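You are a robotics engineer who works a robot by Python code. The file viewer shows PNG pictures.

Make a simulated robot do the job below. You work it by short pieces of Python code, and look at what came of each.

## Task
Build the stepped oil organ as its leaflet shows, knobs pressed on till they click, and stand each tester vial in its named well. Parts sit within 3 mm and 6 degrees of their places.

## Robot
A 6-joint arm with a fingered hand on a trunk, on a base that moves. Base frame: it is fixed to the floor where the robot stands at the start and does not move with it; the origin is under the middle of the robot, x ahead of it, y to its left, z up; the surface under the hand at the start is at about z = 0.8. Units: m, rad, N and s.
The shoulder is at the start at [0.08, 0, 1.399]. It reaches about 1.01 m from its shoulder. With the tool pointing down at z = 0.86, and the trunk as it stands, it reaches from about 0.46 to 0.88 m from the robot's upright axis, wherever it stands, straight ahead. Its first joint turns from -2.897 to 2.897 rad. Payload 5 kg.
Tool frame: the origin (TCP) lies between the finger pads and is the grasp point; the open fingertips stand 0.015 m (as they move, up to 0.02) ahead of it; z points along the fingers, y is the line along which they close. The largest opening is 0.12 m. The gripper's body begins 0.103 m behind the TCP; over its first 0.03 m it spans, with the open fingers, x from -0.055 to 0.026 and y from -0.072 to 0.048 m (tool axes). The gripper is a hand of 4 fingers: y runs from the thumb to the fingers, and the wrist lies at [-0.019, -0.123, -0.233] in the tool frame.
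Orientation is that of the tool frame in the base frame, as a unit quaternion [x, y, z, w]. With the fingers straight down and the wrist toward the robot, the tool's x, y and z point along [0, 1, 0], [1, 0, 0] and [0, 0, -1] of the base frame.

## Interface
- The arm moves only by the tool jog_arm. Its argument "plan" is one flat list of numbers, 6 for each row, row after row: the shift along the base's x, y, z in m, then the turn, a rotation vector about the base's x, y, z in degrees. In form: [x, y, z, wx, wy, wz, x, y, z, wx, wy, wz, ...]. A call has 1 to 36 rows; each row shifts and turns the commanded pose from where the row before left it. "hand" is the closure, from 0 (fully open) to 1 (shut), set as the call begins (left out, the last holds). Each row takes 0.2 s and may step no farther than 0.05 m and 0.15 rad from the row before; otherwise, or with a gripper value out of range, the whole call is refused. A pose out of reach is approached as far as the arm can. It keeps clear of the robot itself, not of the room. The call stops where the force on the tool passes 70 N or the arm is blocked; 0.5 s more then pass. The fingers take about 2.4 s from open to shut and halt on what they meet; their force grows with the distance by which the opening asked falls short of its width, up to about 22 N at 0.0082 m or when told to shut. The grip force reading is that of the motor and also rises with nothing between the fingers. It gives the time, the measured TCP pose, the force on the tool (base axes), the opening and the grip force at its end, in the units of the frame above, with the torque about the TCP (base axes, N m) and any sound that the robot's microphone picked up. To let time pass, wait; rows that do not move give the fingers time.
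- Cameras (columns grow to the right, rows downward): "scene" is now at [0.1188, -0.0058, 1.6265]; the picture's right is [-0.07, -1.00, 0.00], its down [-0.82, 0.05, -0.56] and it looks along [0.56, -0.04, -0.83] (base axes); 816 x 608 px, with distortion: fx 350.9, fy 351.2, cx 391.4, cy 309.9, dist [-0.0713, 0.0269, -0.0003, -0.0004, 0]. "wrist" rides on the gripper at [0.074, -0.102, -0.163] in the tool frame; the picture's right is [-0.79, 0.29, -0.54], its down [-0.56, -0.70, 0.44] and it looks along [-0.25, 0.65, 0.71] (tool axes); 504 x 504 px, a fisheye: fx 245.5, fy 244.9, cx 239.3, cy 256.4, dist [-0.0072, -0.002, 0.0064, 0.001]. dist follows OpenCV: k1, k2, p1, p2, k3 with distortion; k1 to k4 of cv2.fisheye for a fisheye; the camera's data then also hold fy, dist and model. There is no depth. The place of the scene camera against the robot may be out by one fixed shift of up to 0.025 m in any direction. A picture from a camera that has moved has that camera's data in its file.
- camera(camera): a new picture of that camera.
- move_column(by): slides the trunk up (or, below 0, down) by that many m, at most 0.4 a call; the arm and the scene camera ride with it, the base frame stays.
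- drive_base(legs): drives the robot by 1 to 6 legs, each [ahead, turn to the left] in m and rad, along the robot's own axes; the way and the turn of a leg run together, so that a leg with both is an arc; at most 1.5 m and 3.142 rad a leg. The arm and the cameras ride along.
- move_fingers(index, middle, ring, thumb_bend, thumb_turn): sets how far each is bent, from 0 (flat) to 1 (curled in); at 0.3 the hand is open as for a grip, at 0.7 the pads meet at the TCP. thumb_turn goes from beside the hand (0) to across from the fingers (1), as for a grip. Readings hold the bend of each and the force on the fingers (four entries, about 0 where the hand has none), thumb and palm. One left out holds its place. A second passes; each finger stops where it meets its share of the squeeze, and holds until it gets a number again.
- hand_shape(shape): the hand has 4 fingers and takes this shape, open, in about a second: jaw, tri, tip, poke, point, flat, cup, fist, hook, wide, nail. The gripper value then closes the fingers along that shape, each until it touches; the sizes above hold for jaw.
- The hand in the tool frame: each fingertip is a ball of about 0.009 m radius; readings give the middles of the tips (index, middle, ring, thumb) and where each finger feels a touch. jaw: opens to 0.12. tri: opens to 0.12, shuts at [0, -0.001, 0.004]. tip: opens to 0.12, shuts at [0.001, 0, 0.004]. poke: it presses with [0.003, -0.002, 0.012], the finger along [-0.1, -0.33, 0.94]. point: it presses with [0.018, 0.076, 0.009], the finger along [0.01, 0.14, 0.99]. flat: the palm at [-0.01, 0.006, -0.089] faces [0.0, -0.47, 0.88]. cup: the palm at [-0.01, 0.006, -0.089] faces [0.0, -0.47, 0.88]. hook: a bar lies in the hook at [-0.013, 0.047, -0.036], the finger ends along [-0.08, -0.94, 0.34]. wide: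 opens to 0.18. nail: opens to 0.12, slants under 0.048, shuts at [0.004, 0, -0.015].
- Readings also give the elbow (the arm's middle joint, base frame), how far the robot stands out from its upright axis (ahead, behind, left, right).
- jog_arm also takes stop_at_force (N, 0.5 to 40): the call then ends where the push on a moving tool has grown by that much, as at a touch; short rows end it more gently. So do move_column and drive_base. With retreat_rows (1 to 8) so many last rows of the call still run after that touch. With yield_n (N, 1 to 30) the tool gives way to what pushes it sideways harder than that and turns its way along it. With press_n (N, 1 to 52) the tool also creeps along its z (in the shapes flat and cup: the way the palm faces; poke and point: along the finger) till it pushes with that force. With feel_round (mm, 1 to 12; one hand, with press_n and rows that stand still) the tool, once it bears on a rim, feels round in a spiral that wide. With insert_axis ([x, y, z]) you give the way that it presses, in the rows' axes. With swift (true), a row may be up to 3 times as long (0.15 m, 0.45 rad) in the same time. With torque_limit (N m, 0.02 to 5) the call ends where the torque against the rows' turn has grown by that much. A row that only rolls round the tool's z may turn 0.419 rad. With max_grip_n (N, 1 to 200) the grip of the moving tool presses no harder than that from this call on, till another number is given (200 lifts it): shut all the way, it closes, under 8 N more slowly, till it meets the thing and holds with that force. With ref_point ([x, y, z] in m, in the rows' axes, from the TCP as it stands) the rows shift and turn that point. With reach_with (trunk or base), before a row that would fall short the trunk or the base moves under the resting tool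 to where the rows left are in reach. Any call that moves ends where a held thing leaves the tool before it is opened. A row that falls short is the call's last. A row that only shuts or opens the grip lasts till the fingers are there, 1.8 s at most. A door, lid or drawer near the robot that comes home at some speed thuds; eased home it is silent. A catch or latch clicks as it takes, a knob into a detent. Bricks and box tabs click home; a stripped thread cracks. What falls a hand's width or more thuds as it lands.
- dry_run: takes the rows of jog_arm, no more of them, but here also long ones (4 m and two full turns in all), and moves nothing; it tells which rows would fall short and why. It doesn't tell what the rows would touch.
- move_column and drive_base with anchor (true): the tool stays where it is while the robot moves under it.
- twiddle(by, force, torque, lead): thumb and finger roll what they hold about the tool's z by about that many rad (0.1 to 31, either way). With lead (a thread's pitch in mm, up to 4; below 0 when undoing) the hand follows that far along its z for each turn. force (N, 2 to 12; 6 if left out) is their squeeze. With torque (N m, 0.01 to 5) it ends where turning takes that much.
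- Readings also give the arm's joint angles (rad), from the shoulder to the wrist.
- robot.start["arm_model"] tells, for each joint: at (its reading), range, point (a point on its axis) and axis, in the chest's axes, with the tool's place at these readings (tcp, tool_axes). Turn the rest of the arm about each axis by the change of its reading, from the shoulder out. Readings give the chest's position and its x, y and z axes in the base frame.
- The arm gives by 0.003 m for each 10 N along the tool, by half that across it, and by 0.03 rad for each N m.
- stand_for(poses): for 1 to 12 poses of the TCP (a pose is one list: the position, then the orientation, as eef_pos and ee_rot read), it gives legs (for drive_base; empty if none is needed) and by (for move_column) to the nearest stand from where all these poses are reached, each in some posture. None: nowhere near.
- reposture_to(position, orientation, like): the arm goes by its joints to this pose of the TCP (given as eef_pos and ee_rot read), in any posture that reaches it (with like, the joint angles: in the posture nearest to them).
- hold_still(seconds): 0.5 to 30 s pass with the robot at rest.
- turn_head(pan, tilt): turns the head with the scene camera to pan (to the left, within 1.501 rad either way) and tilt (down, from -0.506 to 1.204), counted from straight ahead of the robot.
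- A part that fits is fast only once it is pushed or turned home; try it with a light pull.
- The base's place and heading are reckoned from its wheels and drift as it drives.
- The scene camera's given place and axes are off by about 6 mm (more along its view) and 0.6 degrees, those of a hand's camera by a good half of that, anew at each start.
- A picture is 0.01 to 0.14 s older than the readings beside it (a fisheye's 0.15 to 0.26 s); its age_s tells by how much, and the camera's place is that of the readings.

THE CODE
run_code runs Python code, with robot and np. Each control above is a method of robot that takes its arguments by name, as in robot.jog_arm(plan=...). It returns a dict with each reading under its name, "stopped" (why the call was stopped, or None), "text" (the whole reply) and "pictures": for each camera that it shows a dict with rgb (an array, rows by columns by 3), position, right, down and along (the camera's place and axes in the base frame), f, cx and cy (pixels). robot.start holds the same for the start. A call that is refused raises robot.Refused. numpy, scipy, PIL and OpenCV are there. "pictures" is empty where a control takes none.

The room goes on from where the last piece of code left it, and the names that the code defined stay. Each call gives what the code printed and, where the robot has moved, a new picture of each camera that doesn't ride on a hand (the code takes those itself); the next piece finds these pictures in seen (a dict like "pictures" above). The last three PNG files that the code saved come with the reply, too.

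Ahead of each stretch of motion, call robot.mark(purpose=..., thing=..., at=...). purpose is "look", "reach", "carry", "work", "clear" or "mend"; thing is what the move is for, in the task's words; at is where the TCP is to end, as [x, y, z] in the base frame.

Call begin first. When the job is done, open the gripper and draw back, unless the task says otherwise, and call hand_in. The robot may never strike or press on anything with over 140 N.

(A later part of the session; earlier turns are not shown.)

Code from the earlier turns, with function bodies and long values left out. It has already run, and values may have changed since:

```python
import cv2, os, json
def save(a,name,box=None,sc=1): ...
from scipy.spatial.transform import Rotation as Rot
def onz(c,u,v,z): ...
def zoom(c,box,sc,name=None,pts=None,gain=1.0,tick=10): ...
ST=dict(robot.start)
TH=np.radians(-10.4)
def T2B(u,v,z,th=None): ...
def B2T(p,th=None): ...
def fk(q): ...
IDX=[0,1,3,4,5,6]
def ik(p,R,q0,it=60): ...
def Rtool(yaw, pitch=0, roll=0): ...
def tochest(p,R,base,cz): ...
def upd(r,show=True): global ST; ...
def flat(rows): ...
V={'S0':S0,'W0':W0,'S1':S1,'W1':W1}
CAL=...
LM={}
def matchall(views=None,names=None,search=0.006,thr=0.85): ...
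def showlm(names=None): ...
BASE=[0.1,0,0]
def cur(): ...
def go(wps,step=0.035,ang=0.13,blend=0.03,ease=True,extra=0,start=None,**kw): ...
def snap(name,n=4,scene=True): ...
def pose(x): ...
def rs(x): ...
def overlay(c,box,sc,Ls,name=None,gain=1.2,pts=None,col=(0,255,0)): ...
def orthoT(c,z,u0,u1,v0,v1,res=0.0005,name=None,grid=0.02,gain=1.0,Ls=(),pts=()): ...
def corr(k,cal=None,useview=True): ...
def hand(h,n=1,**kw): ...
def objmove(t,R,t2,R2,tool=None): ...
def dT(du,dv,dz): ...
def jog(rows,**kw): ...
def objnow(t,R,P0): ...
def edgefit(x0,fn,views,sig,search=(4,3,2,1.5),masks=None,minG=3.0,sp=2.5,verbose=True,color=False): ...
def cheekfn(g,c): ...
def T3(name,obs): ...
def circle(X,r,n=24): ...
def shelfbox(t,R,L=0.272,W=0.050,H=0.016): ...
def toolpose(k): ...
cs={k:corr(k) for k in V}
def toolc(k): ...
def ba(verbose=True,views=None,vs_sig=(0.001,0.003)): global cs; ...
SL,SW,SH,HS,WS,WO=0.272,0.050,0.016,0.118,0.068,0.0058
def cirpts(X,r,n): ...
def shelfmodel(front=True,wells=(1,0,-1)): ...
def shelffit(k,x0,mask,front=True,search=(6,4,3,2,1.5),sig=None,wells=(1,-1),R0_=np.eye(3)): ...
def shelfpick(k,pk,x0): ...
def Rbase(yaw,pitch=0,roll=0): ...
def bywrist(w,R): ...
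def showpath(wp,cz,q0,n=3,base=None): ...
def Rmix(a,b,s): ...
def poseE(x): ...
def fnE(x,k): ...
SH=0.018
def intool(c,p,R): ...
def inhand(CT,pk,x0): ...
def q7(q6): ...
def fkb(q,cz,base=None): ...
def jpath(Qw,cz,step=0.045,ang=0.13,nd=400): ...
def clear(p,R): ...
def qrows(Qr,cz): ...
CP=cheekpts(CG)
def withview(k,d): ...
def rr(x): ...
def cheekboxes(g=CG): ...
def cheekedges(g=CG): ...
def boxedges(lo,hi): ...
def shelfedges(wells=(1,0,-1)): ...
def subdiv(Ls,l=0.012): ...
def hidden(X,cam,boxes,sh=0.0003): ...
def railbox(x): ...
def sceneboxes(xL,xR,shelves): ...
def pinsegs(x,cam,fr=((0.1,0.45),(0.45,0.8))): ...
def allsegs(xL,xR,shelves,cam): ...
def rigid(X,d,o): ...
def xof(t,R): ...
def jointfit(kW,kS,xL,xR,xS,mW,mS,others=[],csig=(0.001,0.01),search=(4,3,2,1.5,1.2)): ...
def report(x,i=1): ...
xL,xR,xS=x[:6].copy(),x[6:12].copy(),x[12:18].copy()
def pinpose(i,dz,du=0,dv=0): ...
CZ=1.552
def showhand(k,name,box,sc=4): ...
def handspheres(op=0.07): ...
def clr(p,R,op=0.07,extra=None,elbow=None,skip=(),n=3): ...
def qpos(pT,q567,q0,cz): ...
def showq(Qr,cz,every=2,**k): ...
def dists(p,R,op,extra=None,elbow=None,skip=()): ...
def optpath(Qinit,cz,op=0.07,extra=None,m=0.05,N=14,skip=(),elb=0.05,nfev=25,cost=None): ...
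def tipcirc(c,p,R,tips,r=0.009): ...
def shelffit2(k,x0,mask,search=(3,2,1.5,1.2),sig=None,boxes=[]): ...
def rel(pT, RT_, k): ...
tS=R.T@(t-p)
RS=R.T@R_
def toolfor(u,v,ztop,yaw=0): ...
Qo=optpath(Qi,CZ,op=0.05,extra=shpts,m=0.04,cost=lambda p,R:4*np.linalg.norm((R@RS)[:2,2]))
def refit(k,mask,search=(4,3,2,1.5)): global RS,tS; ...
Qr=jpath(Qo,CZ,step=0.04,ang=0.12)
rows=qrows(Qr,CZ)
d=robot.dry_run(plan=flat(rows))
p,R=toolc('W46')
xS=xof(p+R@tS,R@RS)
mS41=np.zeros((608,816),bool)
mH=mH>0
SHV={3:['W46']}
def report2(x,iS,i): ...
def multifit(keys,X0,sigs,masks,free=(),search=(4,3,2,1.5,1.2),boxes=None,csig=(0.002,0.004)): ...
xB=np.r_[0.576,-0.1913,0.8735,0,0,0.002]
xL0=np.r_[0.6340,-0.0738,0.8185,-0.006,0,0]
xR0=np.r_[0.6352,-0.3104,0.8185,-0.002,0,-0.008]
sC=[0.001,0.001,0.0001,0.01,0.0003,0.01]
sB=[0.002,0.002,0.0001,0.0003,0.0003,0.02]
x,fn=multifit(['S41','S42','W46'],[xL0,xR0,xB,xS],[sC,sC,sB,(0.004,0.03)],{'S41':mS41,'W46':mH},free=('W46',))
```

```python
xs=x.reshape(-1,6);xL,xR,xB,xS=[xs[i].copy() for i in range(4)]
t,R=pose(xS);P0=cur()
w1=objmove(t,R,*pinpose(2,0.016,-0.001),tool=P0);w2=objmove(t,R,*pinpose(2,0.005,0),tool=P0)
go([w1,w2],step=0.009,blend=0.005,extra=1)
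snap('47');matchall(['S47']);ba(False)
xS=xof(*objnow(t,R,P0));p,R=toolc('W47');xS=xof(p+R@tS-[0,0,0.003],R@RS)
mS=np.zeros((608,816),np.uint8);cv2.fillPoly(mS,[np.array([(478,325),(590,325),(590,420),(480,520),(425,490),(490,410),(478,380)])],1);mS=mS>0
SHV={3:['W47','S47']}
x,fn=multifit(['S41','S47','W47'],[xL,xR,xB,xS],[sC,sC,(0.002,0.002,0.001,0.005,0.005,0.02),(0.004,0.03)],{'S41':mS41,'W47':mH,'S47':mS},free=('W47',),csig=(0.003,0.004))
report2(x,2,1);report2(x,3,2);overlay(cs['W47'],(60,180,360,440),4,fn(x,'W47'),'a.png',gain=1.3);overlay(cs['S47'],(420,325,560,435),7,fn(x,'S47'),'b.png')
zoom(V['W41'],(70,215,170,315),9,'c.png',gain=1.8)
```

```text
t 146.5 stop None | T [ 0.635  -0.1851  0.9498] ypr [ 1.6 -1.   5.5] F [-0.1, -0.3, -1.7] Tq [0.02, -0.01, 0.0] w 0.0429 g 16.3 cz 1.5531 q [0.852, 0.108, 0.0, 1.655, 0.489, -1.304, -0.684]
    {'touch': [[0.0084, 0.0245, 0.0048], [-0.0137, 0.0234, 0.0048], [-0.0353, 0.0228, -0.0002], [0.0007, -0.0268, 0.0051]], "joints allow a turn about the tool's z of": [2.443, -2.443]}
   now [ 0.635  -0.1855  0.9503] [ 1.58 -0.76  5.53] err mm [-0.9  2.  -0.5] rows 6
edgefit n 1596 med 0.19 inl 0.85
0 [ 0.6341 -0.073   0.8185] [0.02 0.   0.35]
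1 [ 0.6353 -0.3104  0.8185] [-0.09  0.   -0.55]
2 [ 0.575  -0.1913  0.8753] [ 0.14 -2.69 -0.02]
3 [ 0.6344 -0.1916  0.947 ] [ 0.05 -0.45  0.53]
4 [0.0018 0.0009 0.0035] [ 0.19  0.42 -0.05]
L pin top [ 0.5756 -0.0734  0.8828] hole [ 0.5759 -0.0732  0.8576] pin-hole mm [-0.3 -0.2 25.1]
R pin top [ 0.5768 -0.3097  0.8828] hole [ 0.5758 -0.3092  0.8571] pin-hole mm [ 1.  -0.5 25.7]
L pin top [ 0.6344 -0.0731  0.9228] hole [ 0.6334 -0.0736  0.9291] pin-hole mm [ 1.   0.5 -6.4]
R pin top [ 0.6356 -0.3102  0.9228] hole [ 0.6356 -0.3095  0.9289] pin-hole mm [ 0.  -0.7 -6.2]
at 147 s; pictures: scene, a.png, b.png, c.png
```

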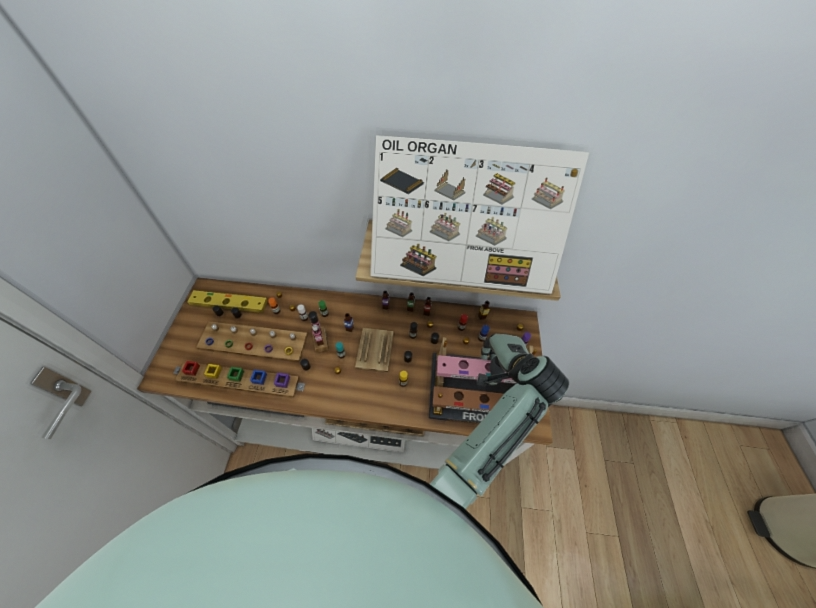

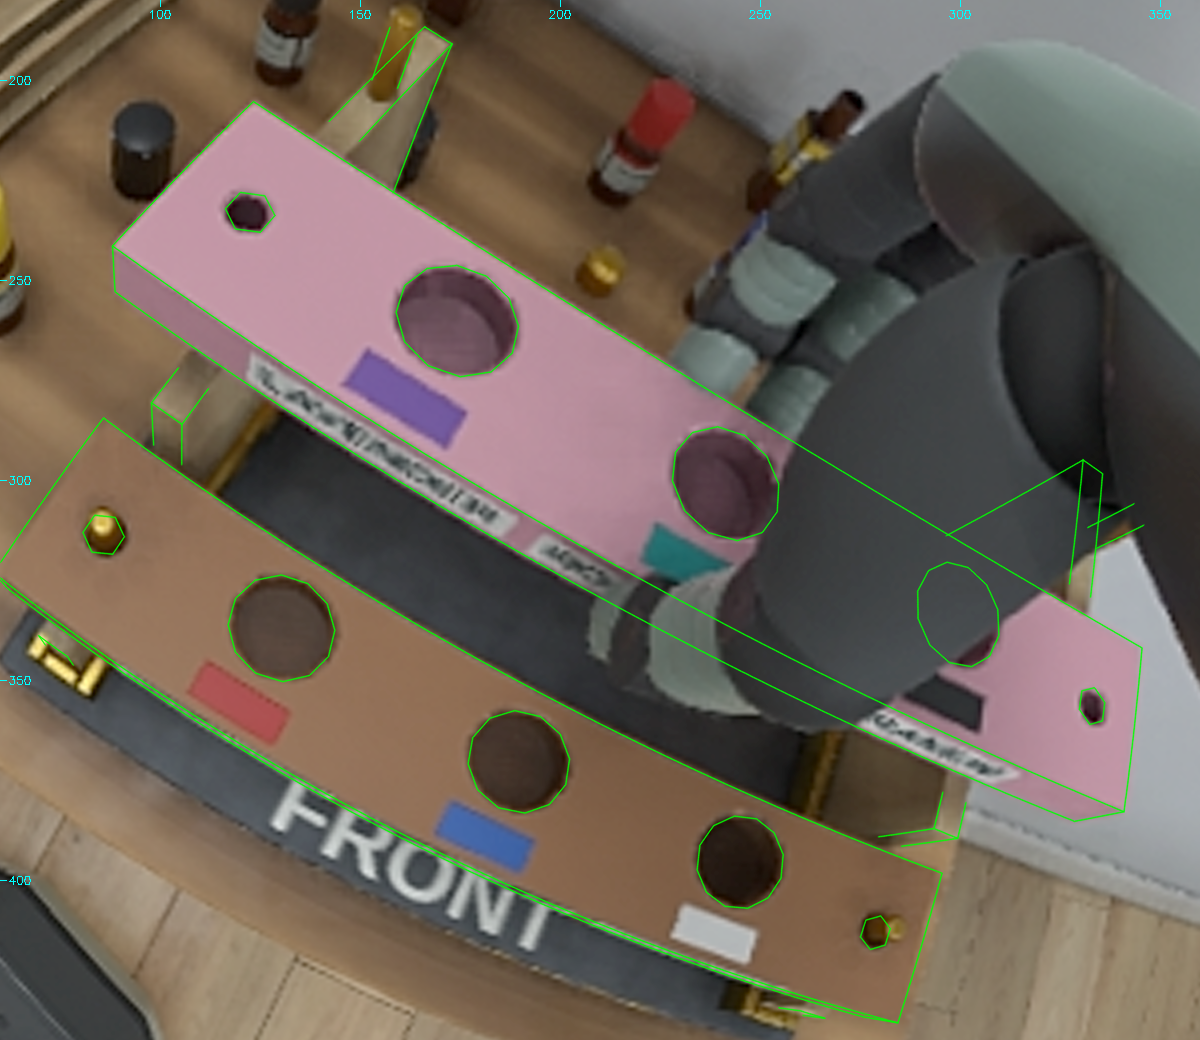

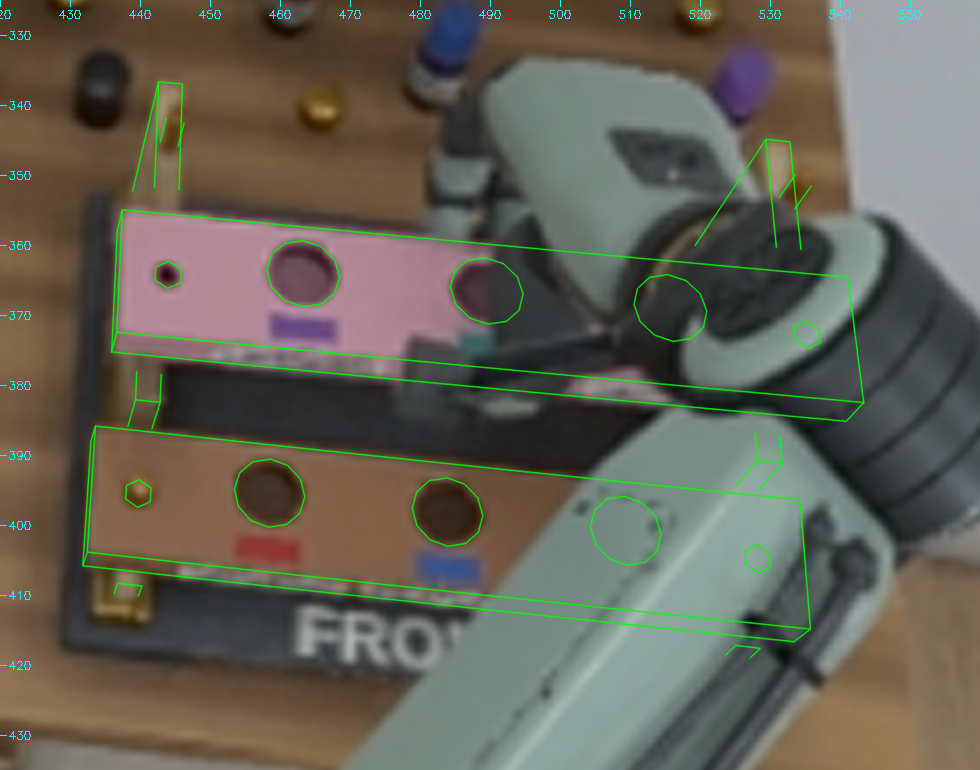

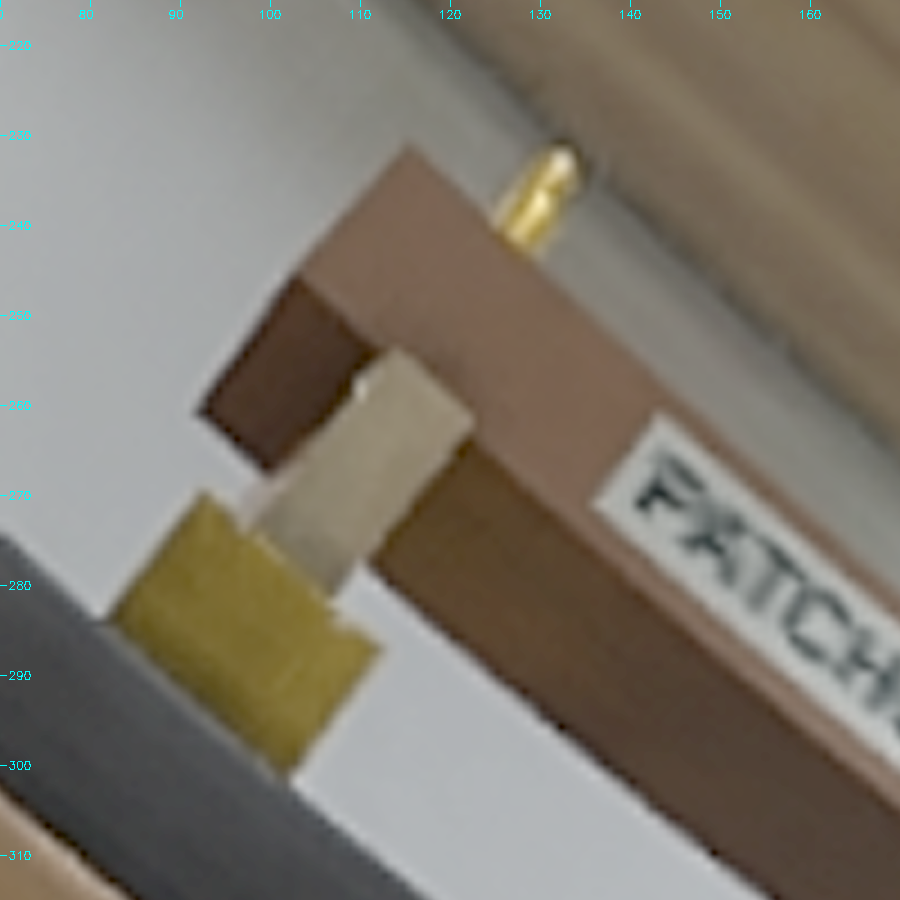

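```python
xs=x.reshape(-1,6);xL,xR,xB=[xs[i].copy() for i in range(3)]
p,R=toolc('W47');x_,A=refit('W47',mH)
jog([[0.0005,-0.0001,-0.002,0,0,-0.25]]+[[0,0,-0.003,0,0,0]]*4,stop_at_force=3)
snap('48',scene=False);cs['W48']=corr('W48');x_,A=refit('W48',mH,search=(6,4,3,2,1.5));overlay(cs['W48'],(60,180,360,440),4,A,'a.png',gain=1.3)
```

```text
edgefit n 404 med 0.14 inl 0.87
W47 shelf [ 0.6345 -0.1901  0.9496] change mm [-0.1 -0.3 -0.2] deg [0.97 0.44 0.25]
in hand [-4.6 -0.5  0.2] shift [-0.3 -0.1  0.2] turn [ 0.44  0.99 -0.19]
t 147.9 stop None | T [ 0.6349 -0.1851  0.9372] ypr [ 1.6 -1.   5.5] F [1.5, -0.6, -0.2] Tq [0.02, 0.0, -0.05] w 0.0431 g 16.4 cz 1.5531 q [0.85, 0.106, 0.0, 1.618, 0.492, -1.267, -0.702]
    {'touch': [[0.0081, 0.0241, 0.0053], [-0.0148, 0.0222, 0.0054], [-0.0362, 0.0229, -0.0005], [0.0008, -0.0278, 0.0036]], "joints allow a turn about the tool's z of": [2.618, -2.443]}
   now [ 0.6355 -0.1864  0.9366] [ 1.61 -0.86  5.51] moved [  0.5  -0.9 -13.7] F_T [ 1.6 -0.3 -0.2] ff [9.5, 4.5, 1.5, 0.0, 14.6, 0.1]
edgefit n 404 med 0.14 inl 0.87
W48 shelf [ 0.635 -0.191  0.936] change mm [-0.  0.  0.] deg [-0.24  0.12 -0.18]
in hand [-4.6 -0.6  0.2] shift [ 0. -0. -0.] turn [ 0.11 -0.23  0.18]
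at 148 s; pictures: scene, a.png
```

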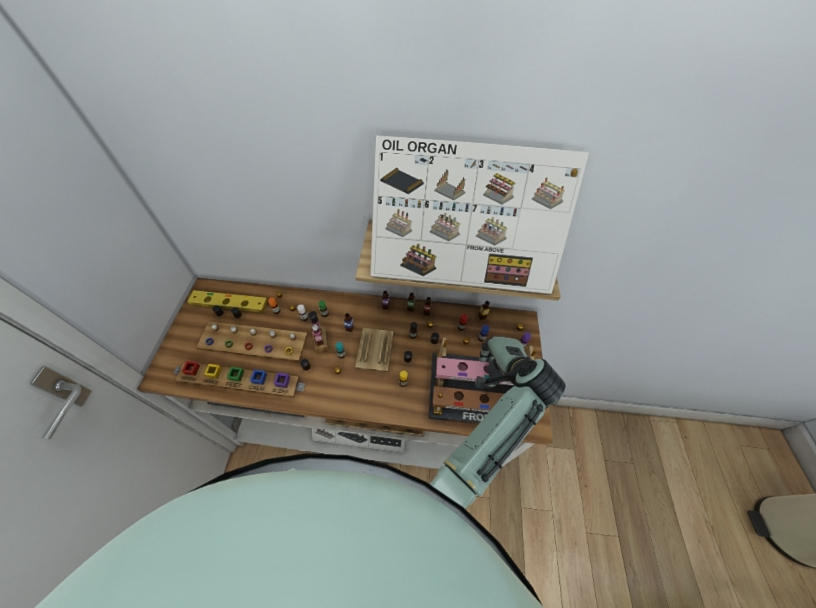

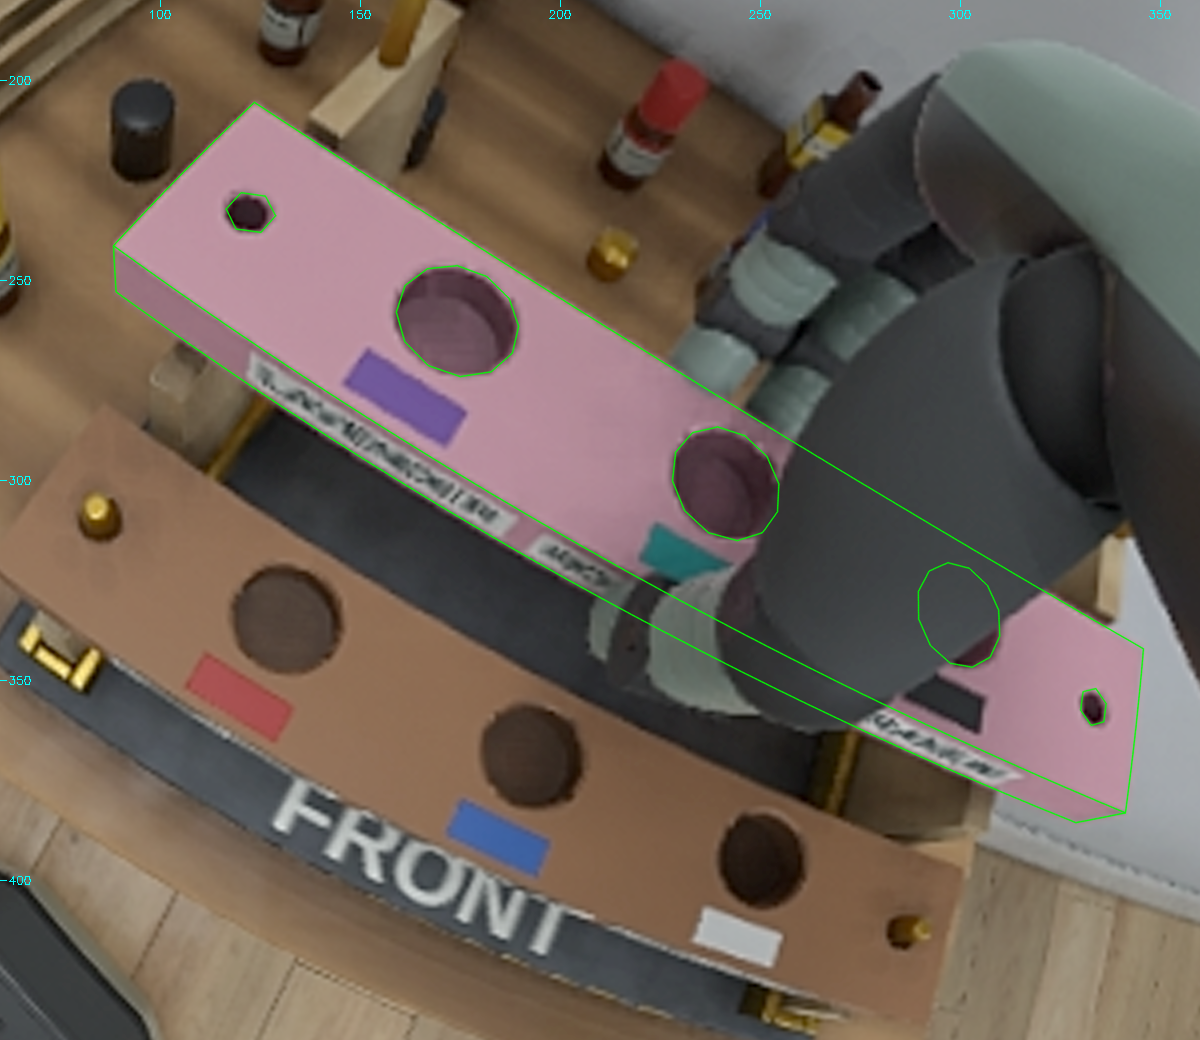

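```python
jog([[0,0,-0.003,0,0,0]]*5+[[0,0,-0.002,0,0,0]]*4,stop_at_force=3.5)
snap('49',scene=False);cs['W49']=corr('W49');x_,A=refit('W49',mH,search=(6,4,3,2,1.5));save(V['W49']['rgb'],'w.png',box=(40,150,380,470),sc=3)
```

```text
t 150.3 stop stopped in row 9: the force on the tool changed by as much as was asked; the commanded pose now lies on the row's line, as far along as the tool got | T [ 0.636  -0.1853  0.9177] ypr [ 1.6 -1.   5.4] F [0.1, 0.1, -0.5] Tq [-0.01, -0.08, 0.03] w 0.0429 g 16.4 cz 1.5531 q [0.848, 0.108, 0.0, 1.559, 0.501, -1.216, -0.73]
    {'touch': [[0.0083, 0.0241, 0.0049], [-0.0132, 0.0224, 0.0054], [-0.036, 0.023, -0.0001], [0.0017, -0.0268, 0.0038]], "joints allow a turn about the tool's z of": [3.491, -1.92], 'stopped in row 9': "the force on the tool changed by as much as was asked; the commanded pose now lies on the row's line, as far along as the tool got"}
   now [ 0.6357 -0.1867  0.9174] [ 1.63 -1.01  5.41] moved [  0.2  -0.3 -19.1] F_T [ 0.1  0.1 -0.5] ff [8.9, 4.7, 1.7, 0.0, 15.0, 0.0]
edgefit n 403 med 0.13 inl 0.84
W49 shelf [ 0.6352 -0.1913  0.9169] change mm [-0.1 -0.   0.1] deg [ 0.12 -0.26 -0.19]
in hand [-4.6 -0.7  0.1] shift [ 0.  -0.1 -0.1] turn [-0.28  0.11  0.17]
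at 150 s; pictures: scene, w.png
```

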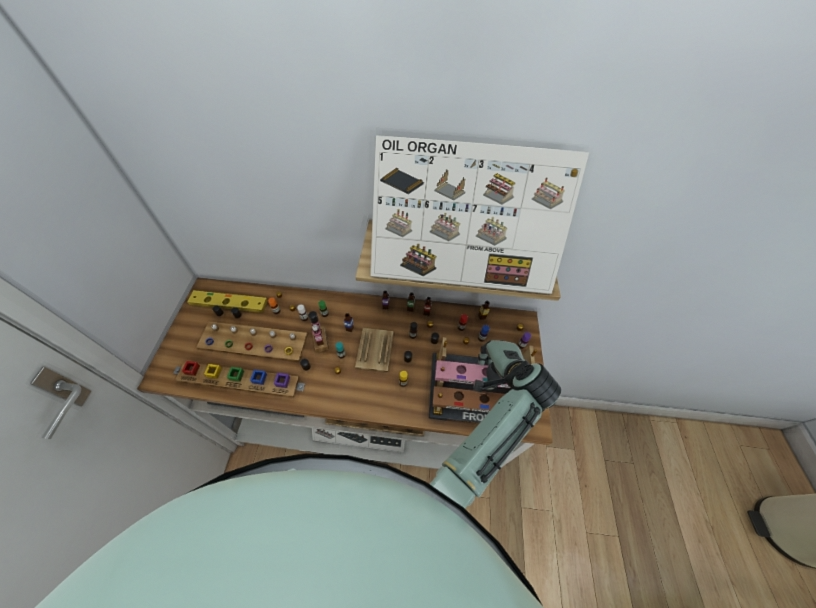

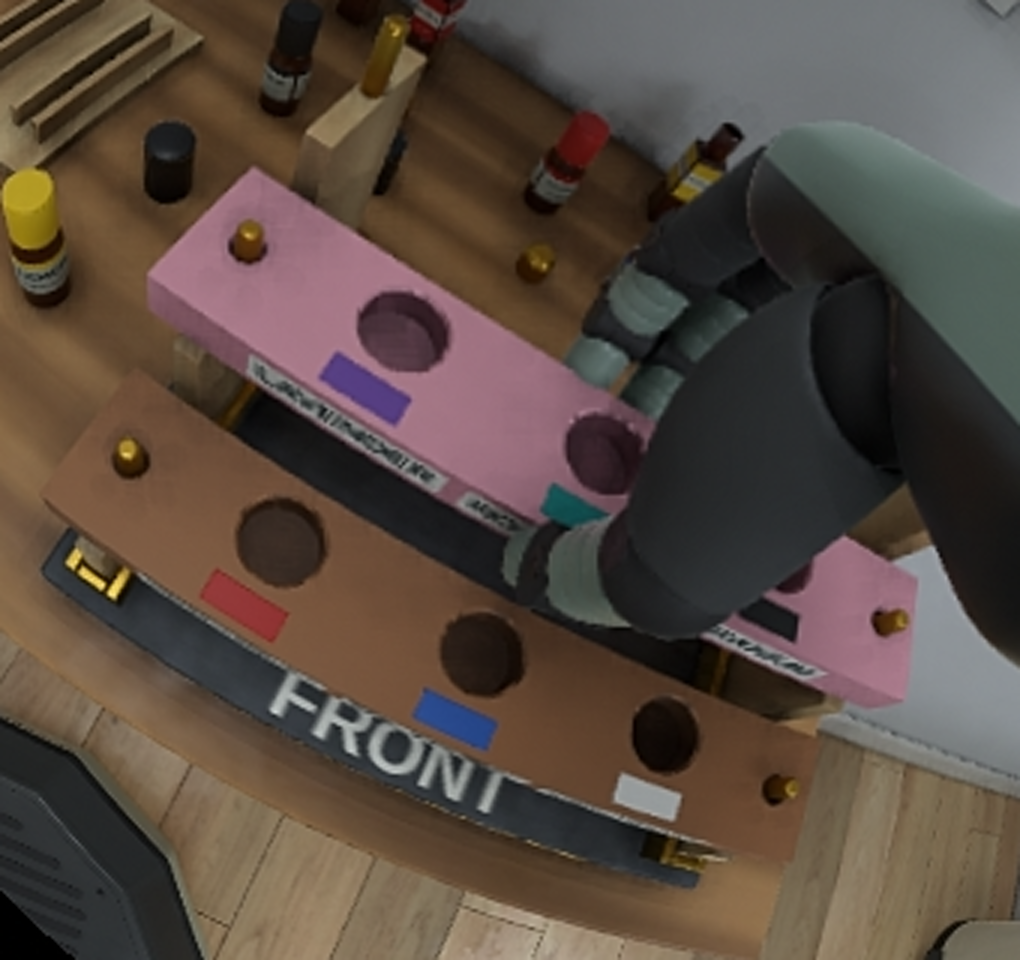

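```python
def longrows(wps,start=None):
    p,R=start or cur();o=[]
    for p2,R2 in wps:
        o.append(np.r_[p2-p,Rot.from_matrix(R2@R.T).as_rotvec(degrees=True)]);p,R=p2,R2
    return np.array(o)
for x_ in (0.50,0.48,0.46,0.44,0.42):
    for y_ in (0.0,-0.12):
        p=np.array([0.1+x_,y_,0.8155]);R=Rbase(0,0,5)
        q,e=ik(*tochest(p,R,BASE,CZ),[0,0,0,1.5,0,-1,0])
        d=robot.dry_run(plan=flat(longrows([(np.array([0.65,-0.1,1.0]),R),(p,R)])))
        print(x_,y_,fk(q)[2][3].round(3),d['text'].split('\n')[0][:200])
print(fk(np.zeros(7))[2].round(3))
```

```text
0.5 0.0 [ 0.052  0.004 -0.408] every row is in reach
0.5 -0.12 [ 0.088 -0.004 -0.409] every row is in reach
0.48 0.0 [ 0.033  0.007 -0.406] every row is in reach
0.48 -0.12 [ 0.073  0.004 -0.409] every row is in reach
0.46 0.0 [ 0.015  0.01  -0.404] every row is in reach
0.46 -0.12 [ 0.059  0.013 -0.408] every row is in reach
0.44 0.0 [-0.004  0.014 -0.4  ] would fall short: row 2 (row 2: the arm would meet the robot's body; short by 0.013 m and 0.0 rad; the last pose is in reach with the trunk moved by -0.25 m; with reach_with the robot looks for a plac
0.44 -0.12 [ 0.046  0.023 -0.407] every row is in reach
0.42 0.0 [-0.021  0.019 -0.396] would fall short: row 2 (row 2: the arm would meet the robot's body; short by 0.063 m and 0.0 rad; the last pose is in reach with the trunk moved by -0.3 m; with reach_with the robot looks for a place
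0.42 -0.12 [ 0.034  0.034 -0.405] every row is in reach
[[ 0.08   0.     0.105]
 [ 0.08  -0.     0.   ]
 [ 0.08   0.    -0.122]
 [ 0.119  0.    -0.407]
 [ 0.08   0.    -0.516]
 [ 0.08   0.    -0.747]
 [ 0.08  -0.    -0.817]]
at 150 s; pictures: scene
```

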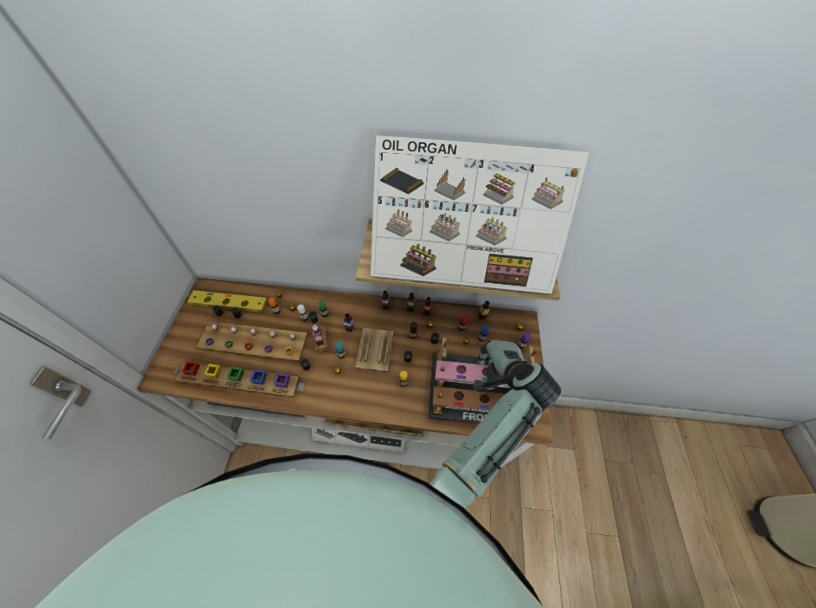

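```python
def standB(u,v,hd): 
    b=T2B(u,v,0);return [b[0],b[1],np.radians(hd)+TH]
def feas(p,R,base,qs,czs=np.arange(1.55,1.05,-0.05)):
    ok=[]
    for cz in czs:
        pc_,Rc=tochest(p,R,base,cz);q0=np.array(qs,float);q0[0]=-np.arctan2(pc_[1],pc_[0]-0.08)
        q,e=ik(pc_,Rc,q0,30)
        if e<1e-3 and fk(q)[2][3][0]>0.015 and q[3]>0.3 and abs(q[5])<1.98: ok.append(cz)
    return '%.2f-%.2f'%(min(ok),max(ok)) if ok else '   none  '
qa=[0,0.5,0,1.0,0,-1.0,0];qb=[0,0.5,0,0.6,0,-1.7,-2.7]
for st in [(0.10,0.20,0),(0.10,0.25,0),(0.10,0.25,15),(0.11,0.28,0),(0.12,0.22,25),(0.13,0.20,40)]:
    b=standB(*st);o=[]
    az=lambda u,v:np.degrees(np.arctan2(v-st[1],u-st[0]-0.08))
    o.append('Ypick '+feas(T2B(0.858,0.682,0.8155),Rtool(0,0,5),b,qa))
    o.append('down '+feas(T2B(0.565,0.14,0.8155),Rtool(180,0,5),b,qb,np.arange(1.55,1.3,-0.025)))
    o.append('regr '+feas(T2B(0.565,0.15,0.8155),Rtool(0,0,5),b,qa))
    o.append('place '+feas(T2B(0.694,-0.187,0.955),Rtool(0,0,5),b,qa))
    o.append('kn '+feas(T2B(0.85,-0.33,0.81),Rtool(az(0.85,-0.33),-10,0),b,qa))
    o.append('pinR '+feas(T2B(0.694,-0.31,0.96),Rtool(az(0.694,-0.31),0,0),b,qa))
    print(st,' | '.join(o))
```

```text
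(0.1, 0.2, 0) Ypick 1.10-1.25 | down    none   | regr 1.20-1.55 | place 1.20-1.55 | kn 1.10-1.30 | pinR 1.10-1.55
(0.1, 0.25, 0) Ypick 1.10-1.35 | down    none   | regr 1.20-1.55 | place 1.15-1.55 | kn 1.10-1.20 | pinR 1.10-1.55
(0.1, 0.25, 15) Ypick 1.10-1.35 | down    none   | regr 1.20-1.55 | place 1.10-1.55 | kn 1.10-1.10 | pinR 1.10-1.55
(0.11, 0.28, 0) Ypick 1.10-1.40 | down    none   | regr 1.20-1.55 | place 1.15-1.55 | kn 1.10-1.15 | pinR 1.10-1.55
(0.12, 0.22, 25) Ypick 1.10-1.35 | down    none   | regr 1.20-1.55 | place 1.15-1.55 | kn 1.10-1.20 | pinR 1.10-1.55
(0.13, 0.2, 40) Ypick 1.10-1.35 | down    none   | regr 1.20-1.55 | place 1.15-1.55 | kn 1.10-1.20 | pinR 1.10-1.55
at 150 s; pictures: none, as the robot has not moved
```

```python
qc=[0,0.5,0,0.6,0,-1.7,2.7]
for st in [(0.10,0.18,0),(0.10,0.22,0),(0.10,0.26,0),(0.08,0.24,0)]:
    b=standB(*st)
    print(st,'Ypick',feas(T2B(0.858,0.682,0.8155),Rtool(0,0,5),b,qa))
    for yaw in(165,170,180,190,195):
        for v in(0.10,0.15):
            print('  ',yaw,v,'ccw',feas(T2B(0.56,v,0.8155),Rtool(yaw,0,5),b,qb,np.arange(1.56,1.3,-0.02)),'cw',feas(T2B(0.56,v,0.8155),Rtool(yaw,0,5),b,qc,np.arange(1.56,1.3,-0.02)),'regr',feas(T2B(0.56,v,0.8155),Rtool(yaw-180,0,5),b,qa))
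```

```text
(0.1, 0.18, 0) Ypick 1.10-1.20
   165 0.1 ccw 1.54-1.56 cw    none   regr 1.20-1.55
   165 0.15 ccw 1.54-1.56 cw    none   regr 1.20-1.30
   170 0.1 ccw    none   cw    none   regr 1.20-1.55
   170 0.15 ccw 1.54-1.56 cw    none   regr 1.20-1.30
   180 0.1 ccw    none   cw    none   regr 1.20-1.55
   180 0.15 ccw    none   cw    none   regr 1.20-1.55
   190 0.1 ccw    none   cw 1.54-1.56 regr 1.20-1.55
   190 0.15 ccw    none   cw    none   regr 1.20-1.55
   195 0.1 ccw    none   cw 1.54-1.56 regr 1.25-1.55
   195 0.15 ccw    none   cw 1.54-1.56 regr 1.20-1.55
(0.1, 0.22, 0) Ypick 1.10-1.30
   165 0.1 ccw    none   cw    none   regr 1.20-1.55
   165 0.15 ccw 1.54-1.56 cw    none   regr 1.20-1.55
   170 0.1 ccw    none   cw    none   regr 1.20-1.55
   170 0.15 ccw    none   cw    none   regr 1.20-1.55
   180 0.1 ccw    none   cw    none   regr 1.20-1.55
   180 0.15 ccw    none   cw    none   regr 1.20-1.55
   190 0.1 ccw    none   cw 1.52-1.56 regr 1.25-1.55
   190 0.15 ccw    none   cw 1.54-1.56 regr 1.20-1.55
   195 0.1 ccw    none   cw 1.52-1.56 regr 1.25-1.55
   195 0.15 ccw    none   cw 1.54-1.56 regr 1.20-1.55
(0.1, 0.26, 0) Ypick 1.10-1.35
   165 0.1 ccw    none   cw    none   regr 1.20-1.55
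   165 0.15 ccw    none   cw    none   regr 1.20-1.55
   170 0.1 ccw    none   cw    none   regr 1.20-1.55
   170 0.15 ccw    none   cw    none   regr 1.20-1.55
   180 0.1 ccw    none   cw 1.52-1.56 regr 1.20-1.55
   180 0.15 ccw    none   cw    none   regr 1.20-1.55
   190 0.1 ccw    none   cw 1.52-1.56 regr 1.25-1.55
   190 0.15 ccw    none   cw 1.54-1.56 regr 1.20-1.55
   195 0.1 ccw    none   cw 1.52-1.56 regr 1.25-1.55
   195 0.15 ccw    none   cw 1.52-1.56 regr 1.25-1.55
(0.08, 0.24, 0) Ypick 1.10-1.30
   165 0.1 ccw    none   cw    none   regr 1.20-1.55
   165 0.15 ccw    none   cw    none   regr 1.20-1.55
   170 0.1 ccw    none   cw    none   regr 1.20-1.55
   170 0.15 ccw    none   cw    none   regr 1.20-1.55
   180 0.1 ccw    none   cw 1.52-1.54 regr 1.20-1.55
   180 0.15 ccw    none   cw    none   regr 1.20-1.55
   190 0.1 ccw    none   cw 1.52-1.56 regr 1.20-1.55
   190 0.15 ccw    none   cw 1.52-1.56 regr 1.20-1.55
   195 0.1 ccw    none   cw 1.52-1.56 regr 1.25-1.55
   195 0.15 ccw    none   cw 1.52-1.56 regr 1.20-1.55
at 150 s; pictures: none, as the robot has not moved
```

```python
c=cs['W42'];print('other table leg',B2T(onz(c,247.5,185,0.0)), 'its top corner',B2T(onz(c,306,82,0.8)))
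for st in [(0.10,0.205,5)]:
    b=standB(*st)
    for cz in(1.54,1.555):
        for z in (0.8155,0.84):
            q,e=ik(*tochest(T2B(0.555,0.14,z),Rtool(193,0,5),b,cz),[0.2,0.5,0,0.6,0,-1.7,2.7]);print(cz,z,q[IDX].round(2),round(e,4))
    for cz in(1.2,1.25,1.3):
        q,e=ik(*tochest(T2B(0.858,0.682,0.8155),Rtool(0,0,5),b,cz),[-0.6,0.5,0,1.0,0,-1.0,0]);print(cz,q[IDX].round(2),round(e,4),B2T(fkb(q,cz,b)[2][3]))
p,R=cur();pe=T2B(0.555,-0.13,1.03)
robot.mark(purpose='clear',thing='pink shelf',at=[round(float(a),3) for a in pe])
hand(0.46,n=3)
go([(p+[0,0,0.04],R),(p+dT(-0.02,0.01,0.085),R),(pe,Rtool(-5,0,5))],step=0.03)
snap('50');save(V['W50']['rgb'],'w.png',sc=2)
```

```text
other table leg [-0.5492  0.2881  0.    ] its top corner [-0.4161  0.2299  0.8   ]
1.54 0.8155 [ 0.1   0.32  1.   -0.23 -1.94  2.92] 0.0
1.54 0.84 [ 0.1   0.3   1.11 -0.24 -2.01  2.9 ] 0.0056
1.555 0.8155 [ 0.1   0.34  0.92 -0.22 -1.88  2.93] 0.0
1.555 0.84 [ 0.1   0.31  1.05 -0.23 -1.97  2.91] 0.0
1.2 [-0.57  0.99  0.79 -0.34 -1.23  0.71] 0.0 [0.466  0.4339 1.0105]
1.25 [-0.57  0.98  0.67 -0.36 -1.1   0.76] 0.0 [0.4647 0.4329 1.0572]
1.3 [-0.57  1.04  0.41 -0.41 -0.91  0.85] 0.0 [0.472  0.4386 1.1257]
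t 152.1 stop None | T [ 0.636  -0.1853  0.9177] ypr [ 1.6 -1.   5.5] F [0.5, 1.1, 0.5] Tq [0.0, 0.01, -0.01] w 0.0632 g 0.0 cz 1.5531 q [0.848, 0.108, 0.0, 1.559, 0.501, -1.218, -0.73]
    {'mean force': [0.21, 0.01, -0.08], "joints allow a turn about the tool's z of": [3.491, -1.92]}
   now [ 0.6356 -0.1868  0.9175] [ 1.66 -0.93  5.43] ff [0.0, 0.0, 0.0, 0.0, 0.1, 0.0] tips [[0.0088, 0.0405, 0.0045], [-0.0141, 0.0411, 0.0045], [-0.0366, 0.0403, 0.0001], [0.0001, -0.0427, 0.0038]] bend [0.48, 0.48, 0.49, 0.5, 1.0]
t 153.8 stop None | T [ 0.5551 -0.1285  1.0299] ypr [-5.6 -0.2  5. ] F [-1.4, 0.0, 0.6] Tq [-0.02, -0.03, -0.01] w 0.0632 g 0.1 cz 1.5531 q [0.826, -0.115, 0.0, 2.145, 0.384, -1.491, -0.442]
    {"joints allow a turn about the tool's z of": [1.571, -1.047]}
   now [ 0.5553 -0.1282  1.0296] [-5.57 -0.33  4.91] err mm [ 0.3  1.8 -0.4] rows 7
at 154 s; pictures: scene, w.png
```

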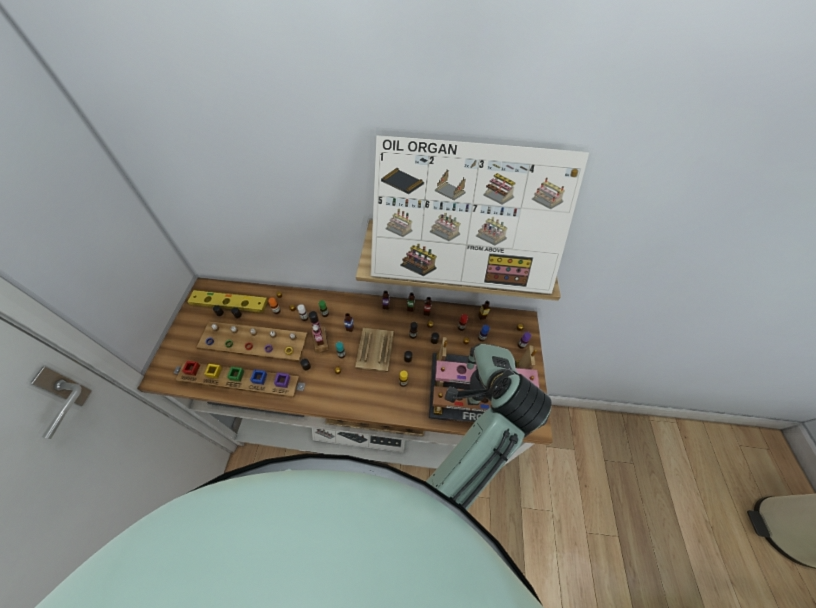

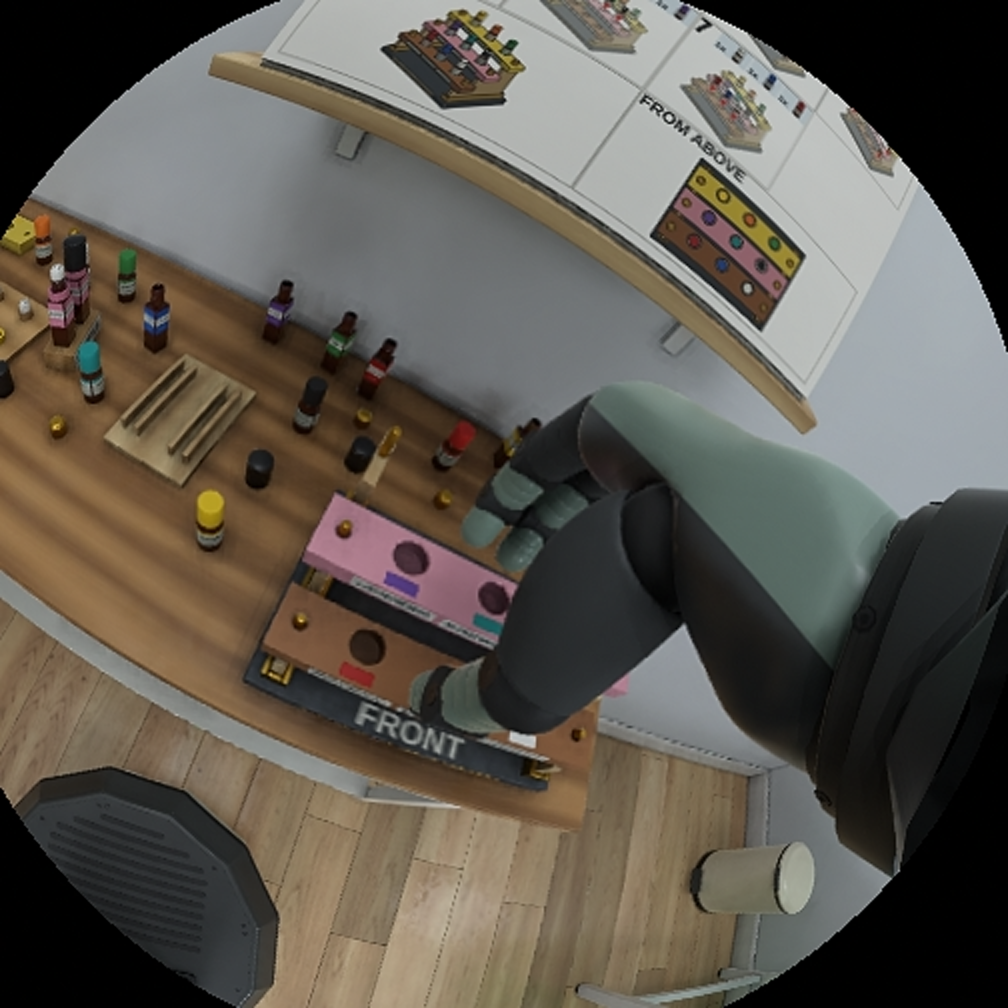

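```python
matchall(['S50','W50']);ba(False)
robot.mark(purpose='reach',thing='yellow shelf',at=[round(float(a),3) for a in T2B(0.858,0.682,0.8155)])
upd(robot.drive_base(legs=[[0,1.379],[0.187,0],[0,-1.473]]))
print(ST['robot x, y, heading'],ST['chest position'],ST['chest axes'])
STAND=2;BASE=[ST['chest position'][0],ST['chest position'][1],float(np.arctan2(ST['chest axes'][0][1],ST['chest axes'][0][0]))];print(BASE,B2T([BASE[0],BASE[1],0]))
snap('51');save(V['W51']['rgb'],'w.png',sc=2)
```

```text
t 163.6 stop None | T [0.5358 0.0138 1.029 ] ypr [-11.   -0.1   5. ] F [0.7, -0.6, -0.4] Tq [0.0, 0.01, -0.02] w 0.0632 g 0.0 cz 1.5511 q [0.829, -0.112, 0.0, 2.143, 0.389, -1.497, -0.445]
[0.1314, 0.1825, -0.106] [0.132, 0.1844, 1.5511] [[0.9952, -0.0978, 0.0], [0.0978, 0.9952, 0.0001], [-0.0001, -0.0001, 1.0]]
[0.132, 0.1844, -0.09795717731690791] [0.0965 0.2052 0.    ]
at 164 s; pictures: scene, w.png
```

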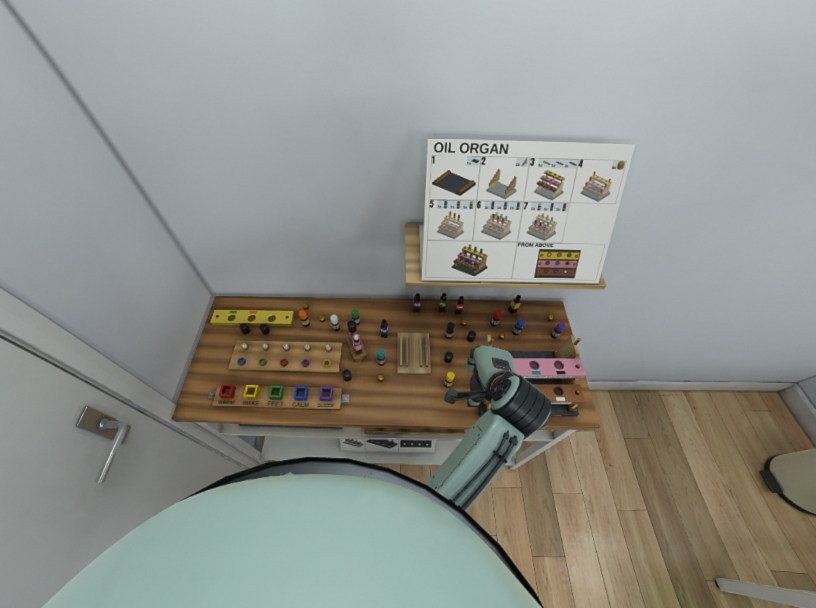

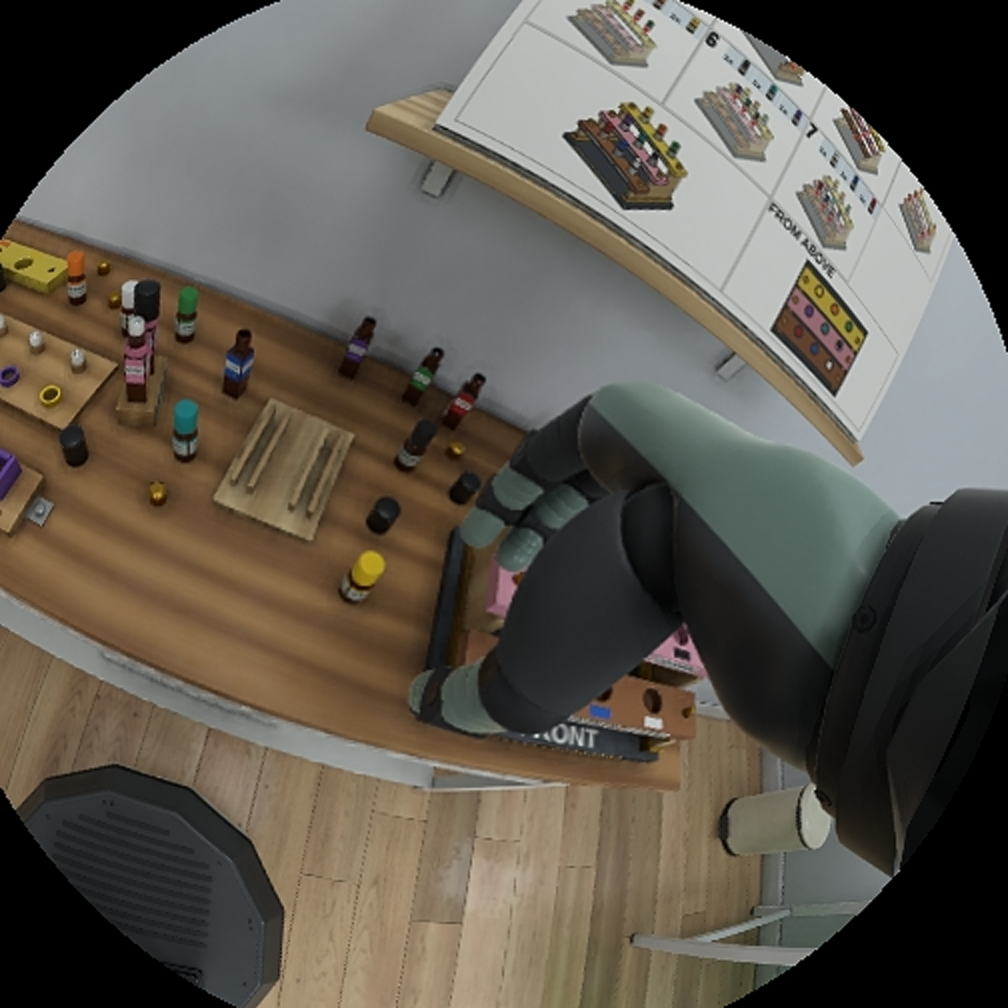

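```python
CAL['stand'][2]=np.zeros(3)
matchall(['S51','W51'],search=0.02,thr=0.8);ba()
matchall(['S51','W51'],search=0.006);ba()
showlm([n for n in LM if n.startswith('ye_')])
orthoT(cs['S51'],0.80,0.70,0.97,0.25,0.85,res=0.0006,name='a.png',gain=1.3)
```

```text
W [ 3.2  0.8 -5.9 -7.9 -0.7 -2.  -1.6  1.  -0.9  0.1 -0.3] sd [0.4 0.4 0.5 1.5 1.5 1.2 1.3 0.4 1.1 1.  0.6]
S [21.2 -5.3  4.9 -4.9 -3.2 -0.5  2.  -0.   0.2  2.  -1.3]
{0: array([-1.8,  0.2, -1.4]), 1: array([0., 0., 0.]), 2: array([ 2.1,  0.7, -4.6])}
{'W42': (5, 0.28), 'S42': (33, 0.06), 'S46': (29, 0.08), 'S47': (28, 0.07), 'W50': (7, 0.5), 'S50': (28, 0.07), 'W51': (12, 0.11), 'S51': (27, 0.1)}
W [ 3.2  0.8 -5.8 -7.9 -0.7 -2.  -1.8  1.1 -0.8  0.2 -0.2] sd [0.4 0.4 0.5 1.5 1.5 1.2 1.3 0.4 1.1 1.  0.6]
S [21.3 -5.4  4.9 -5.  -3.4 -0.6  2.  -0.1  0.1  2.2 -1.4]
{0: array([-1.8,  0.2, -1.4]), 1: array([0., 0., 0.]), 2: array([ 2.1,  0.8, -4.6])}
{'W42': (5, 0.28), 'S42': (33, 0.06), 'S46': (29, 0.08), 'S47': (28, 0.07), 'W50': (7, 0.5), 'S50': (28, 0.08), 'W51': (10, 0.07), 'S51': (27, 0.08)}
ye_h1 [0.8776 0.8324 0.7913] [6.1 7.5 5.6] 1 max 1.05 W1
ye_h2 [0.8571 0.5572 0.8166] [1.1 0.9 0.9] 20 max 0.33 S2
ye_w1 [0.8525 0.7477 0.8163] [1.3 1.3 0.8] 21 max 0.18 S23
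ye_w2 [0.8526 0.6779 0.8163] [1.2 1.1 0.8] 21 max 0.23 S23
ye_w3 [0.8514 0.6084 0.8164] [1.1 1.  0.8] 21 max 0.30 S1
ye_l1 [0.8744 0.7474 0.8169] [1.3 1.3 0.7] 24 max 0.29 W21
ye_l2 [0.8744 0.6786 0.8165] [1.2 1.1 0.7] 24 max 0.21 S51
at 164 s; pictures: a.png
```

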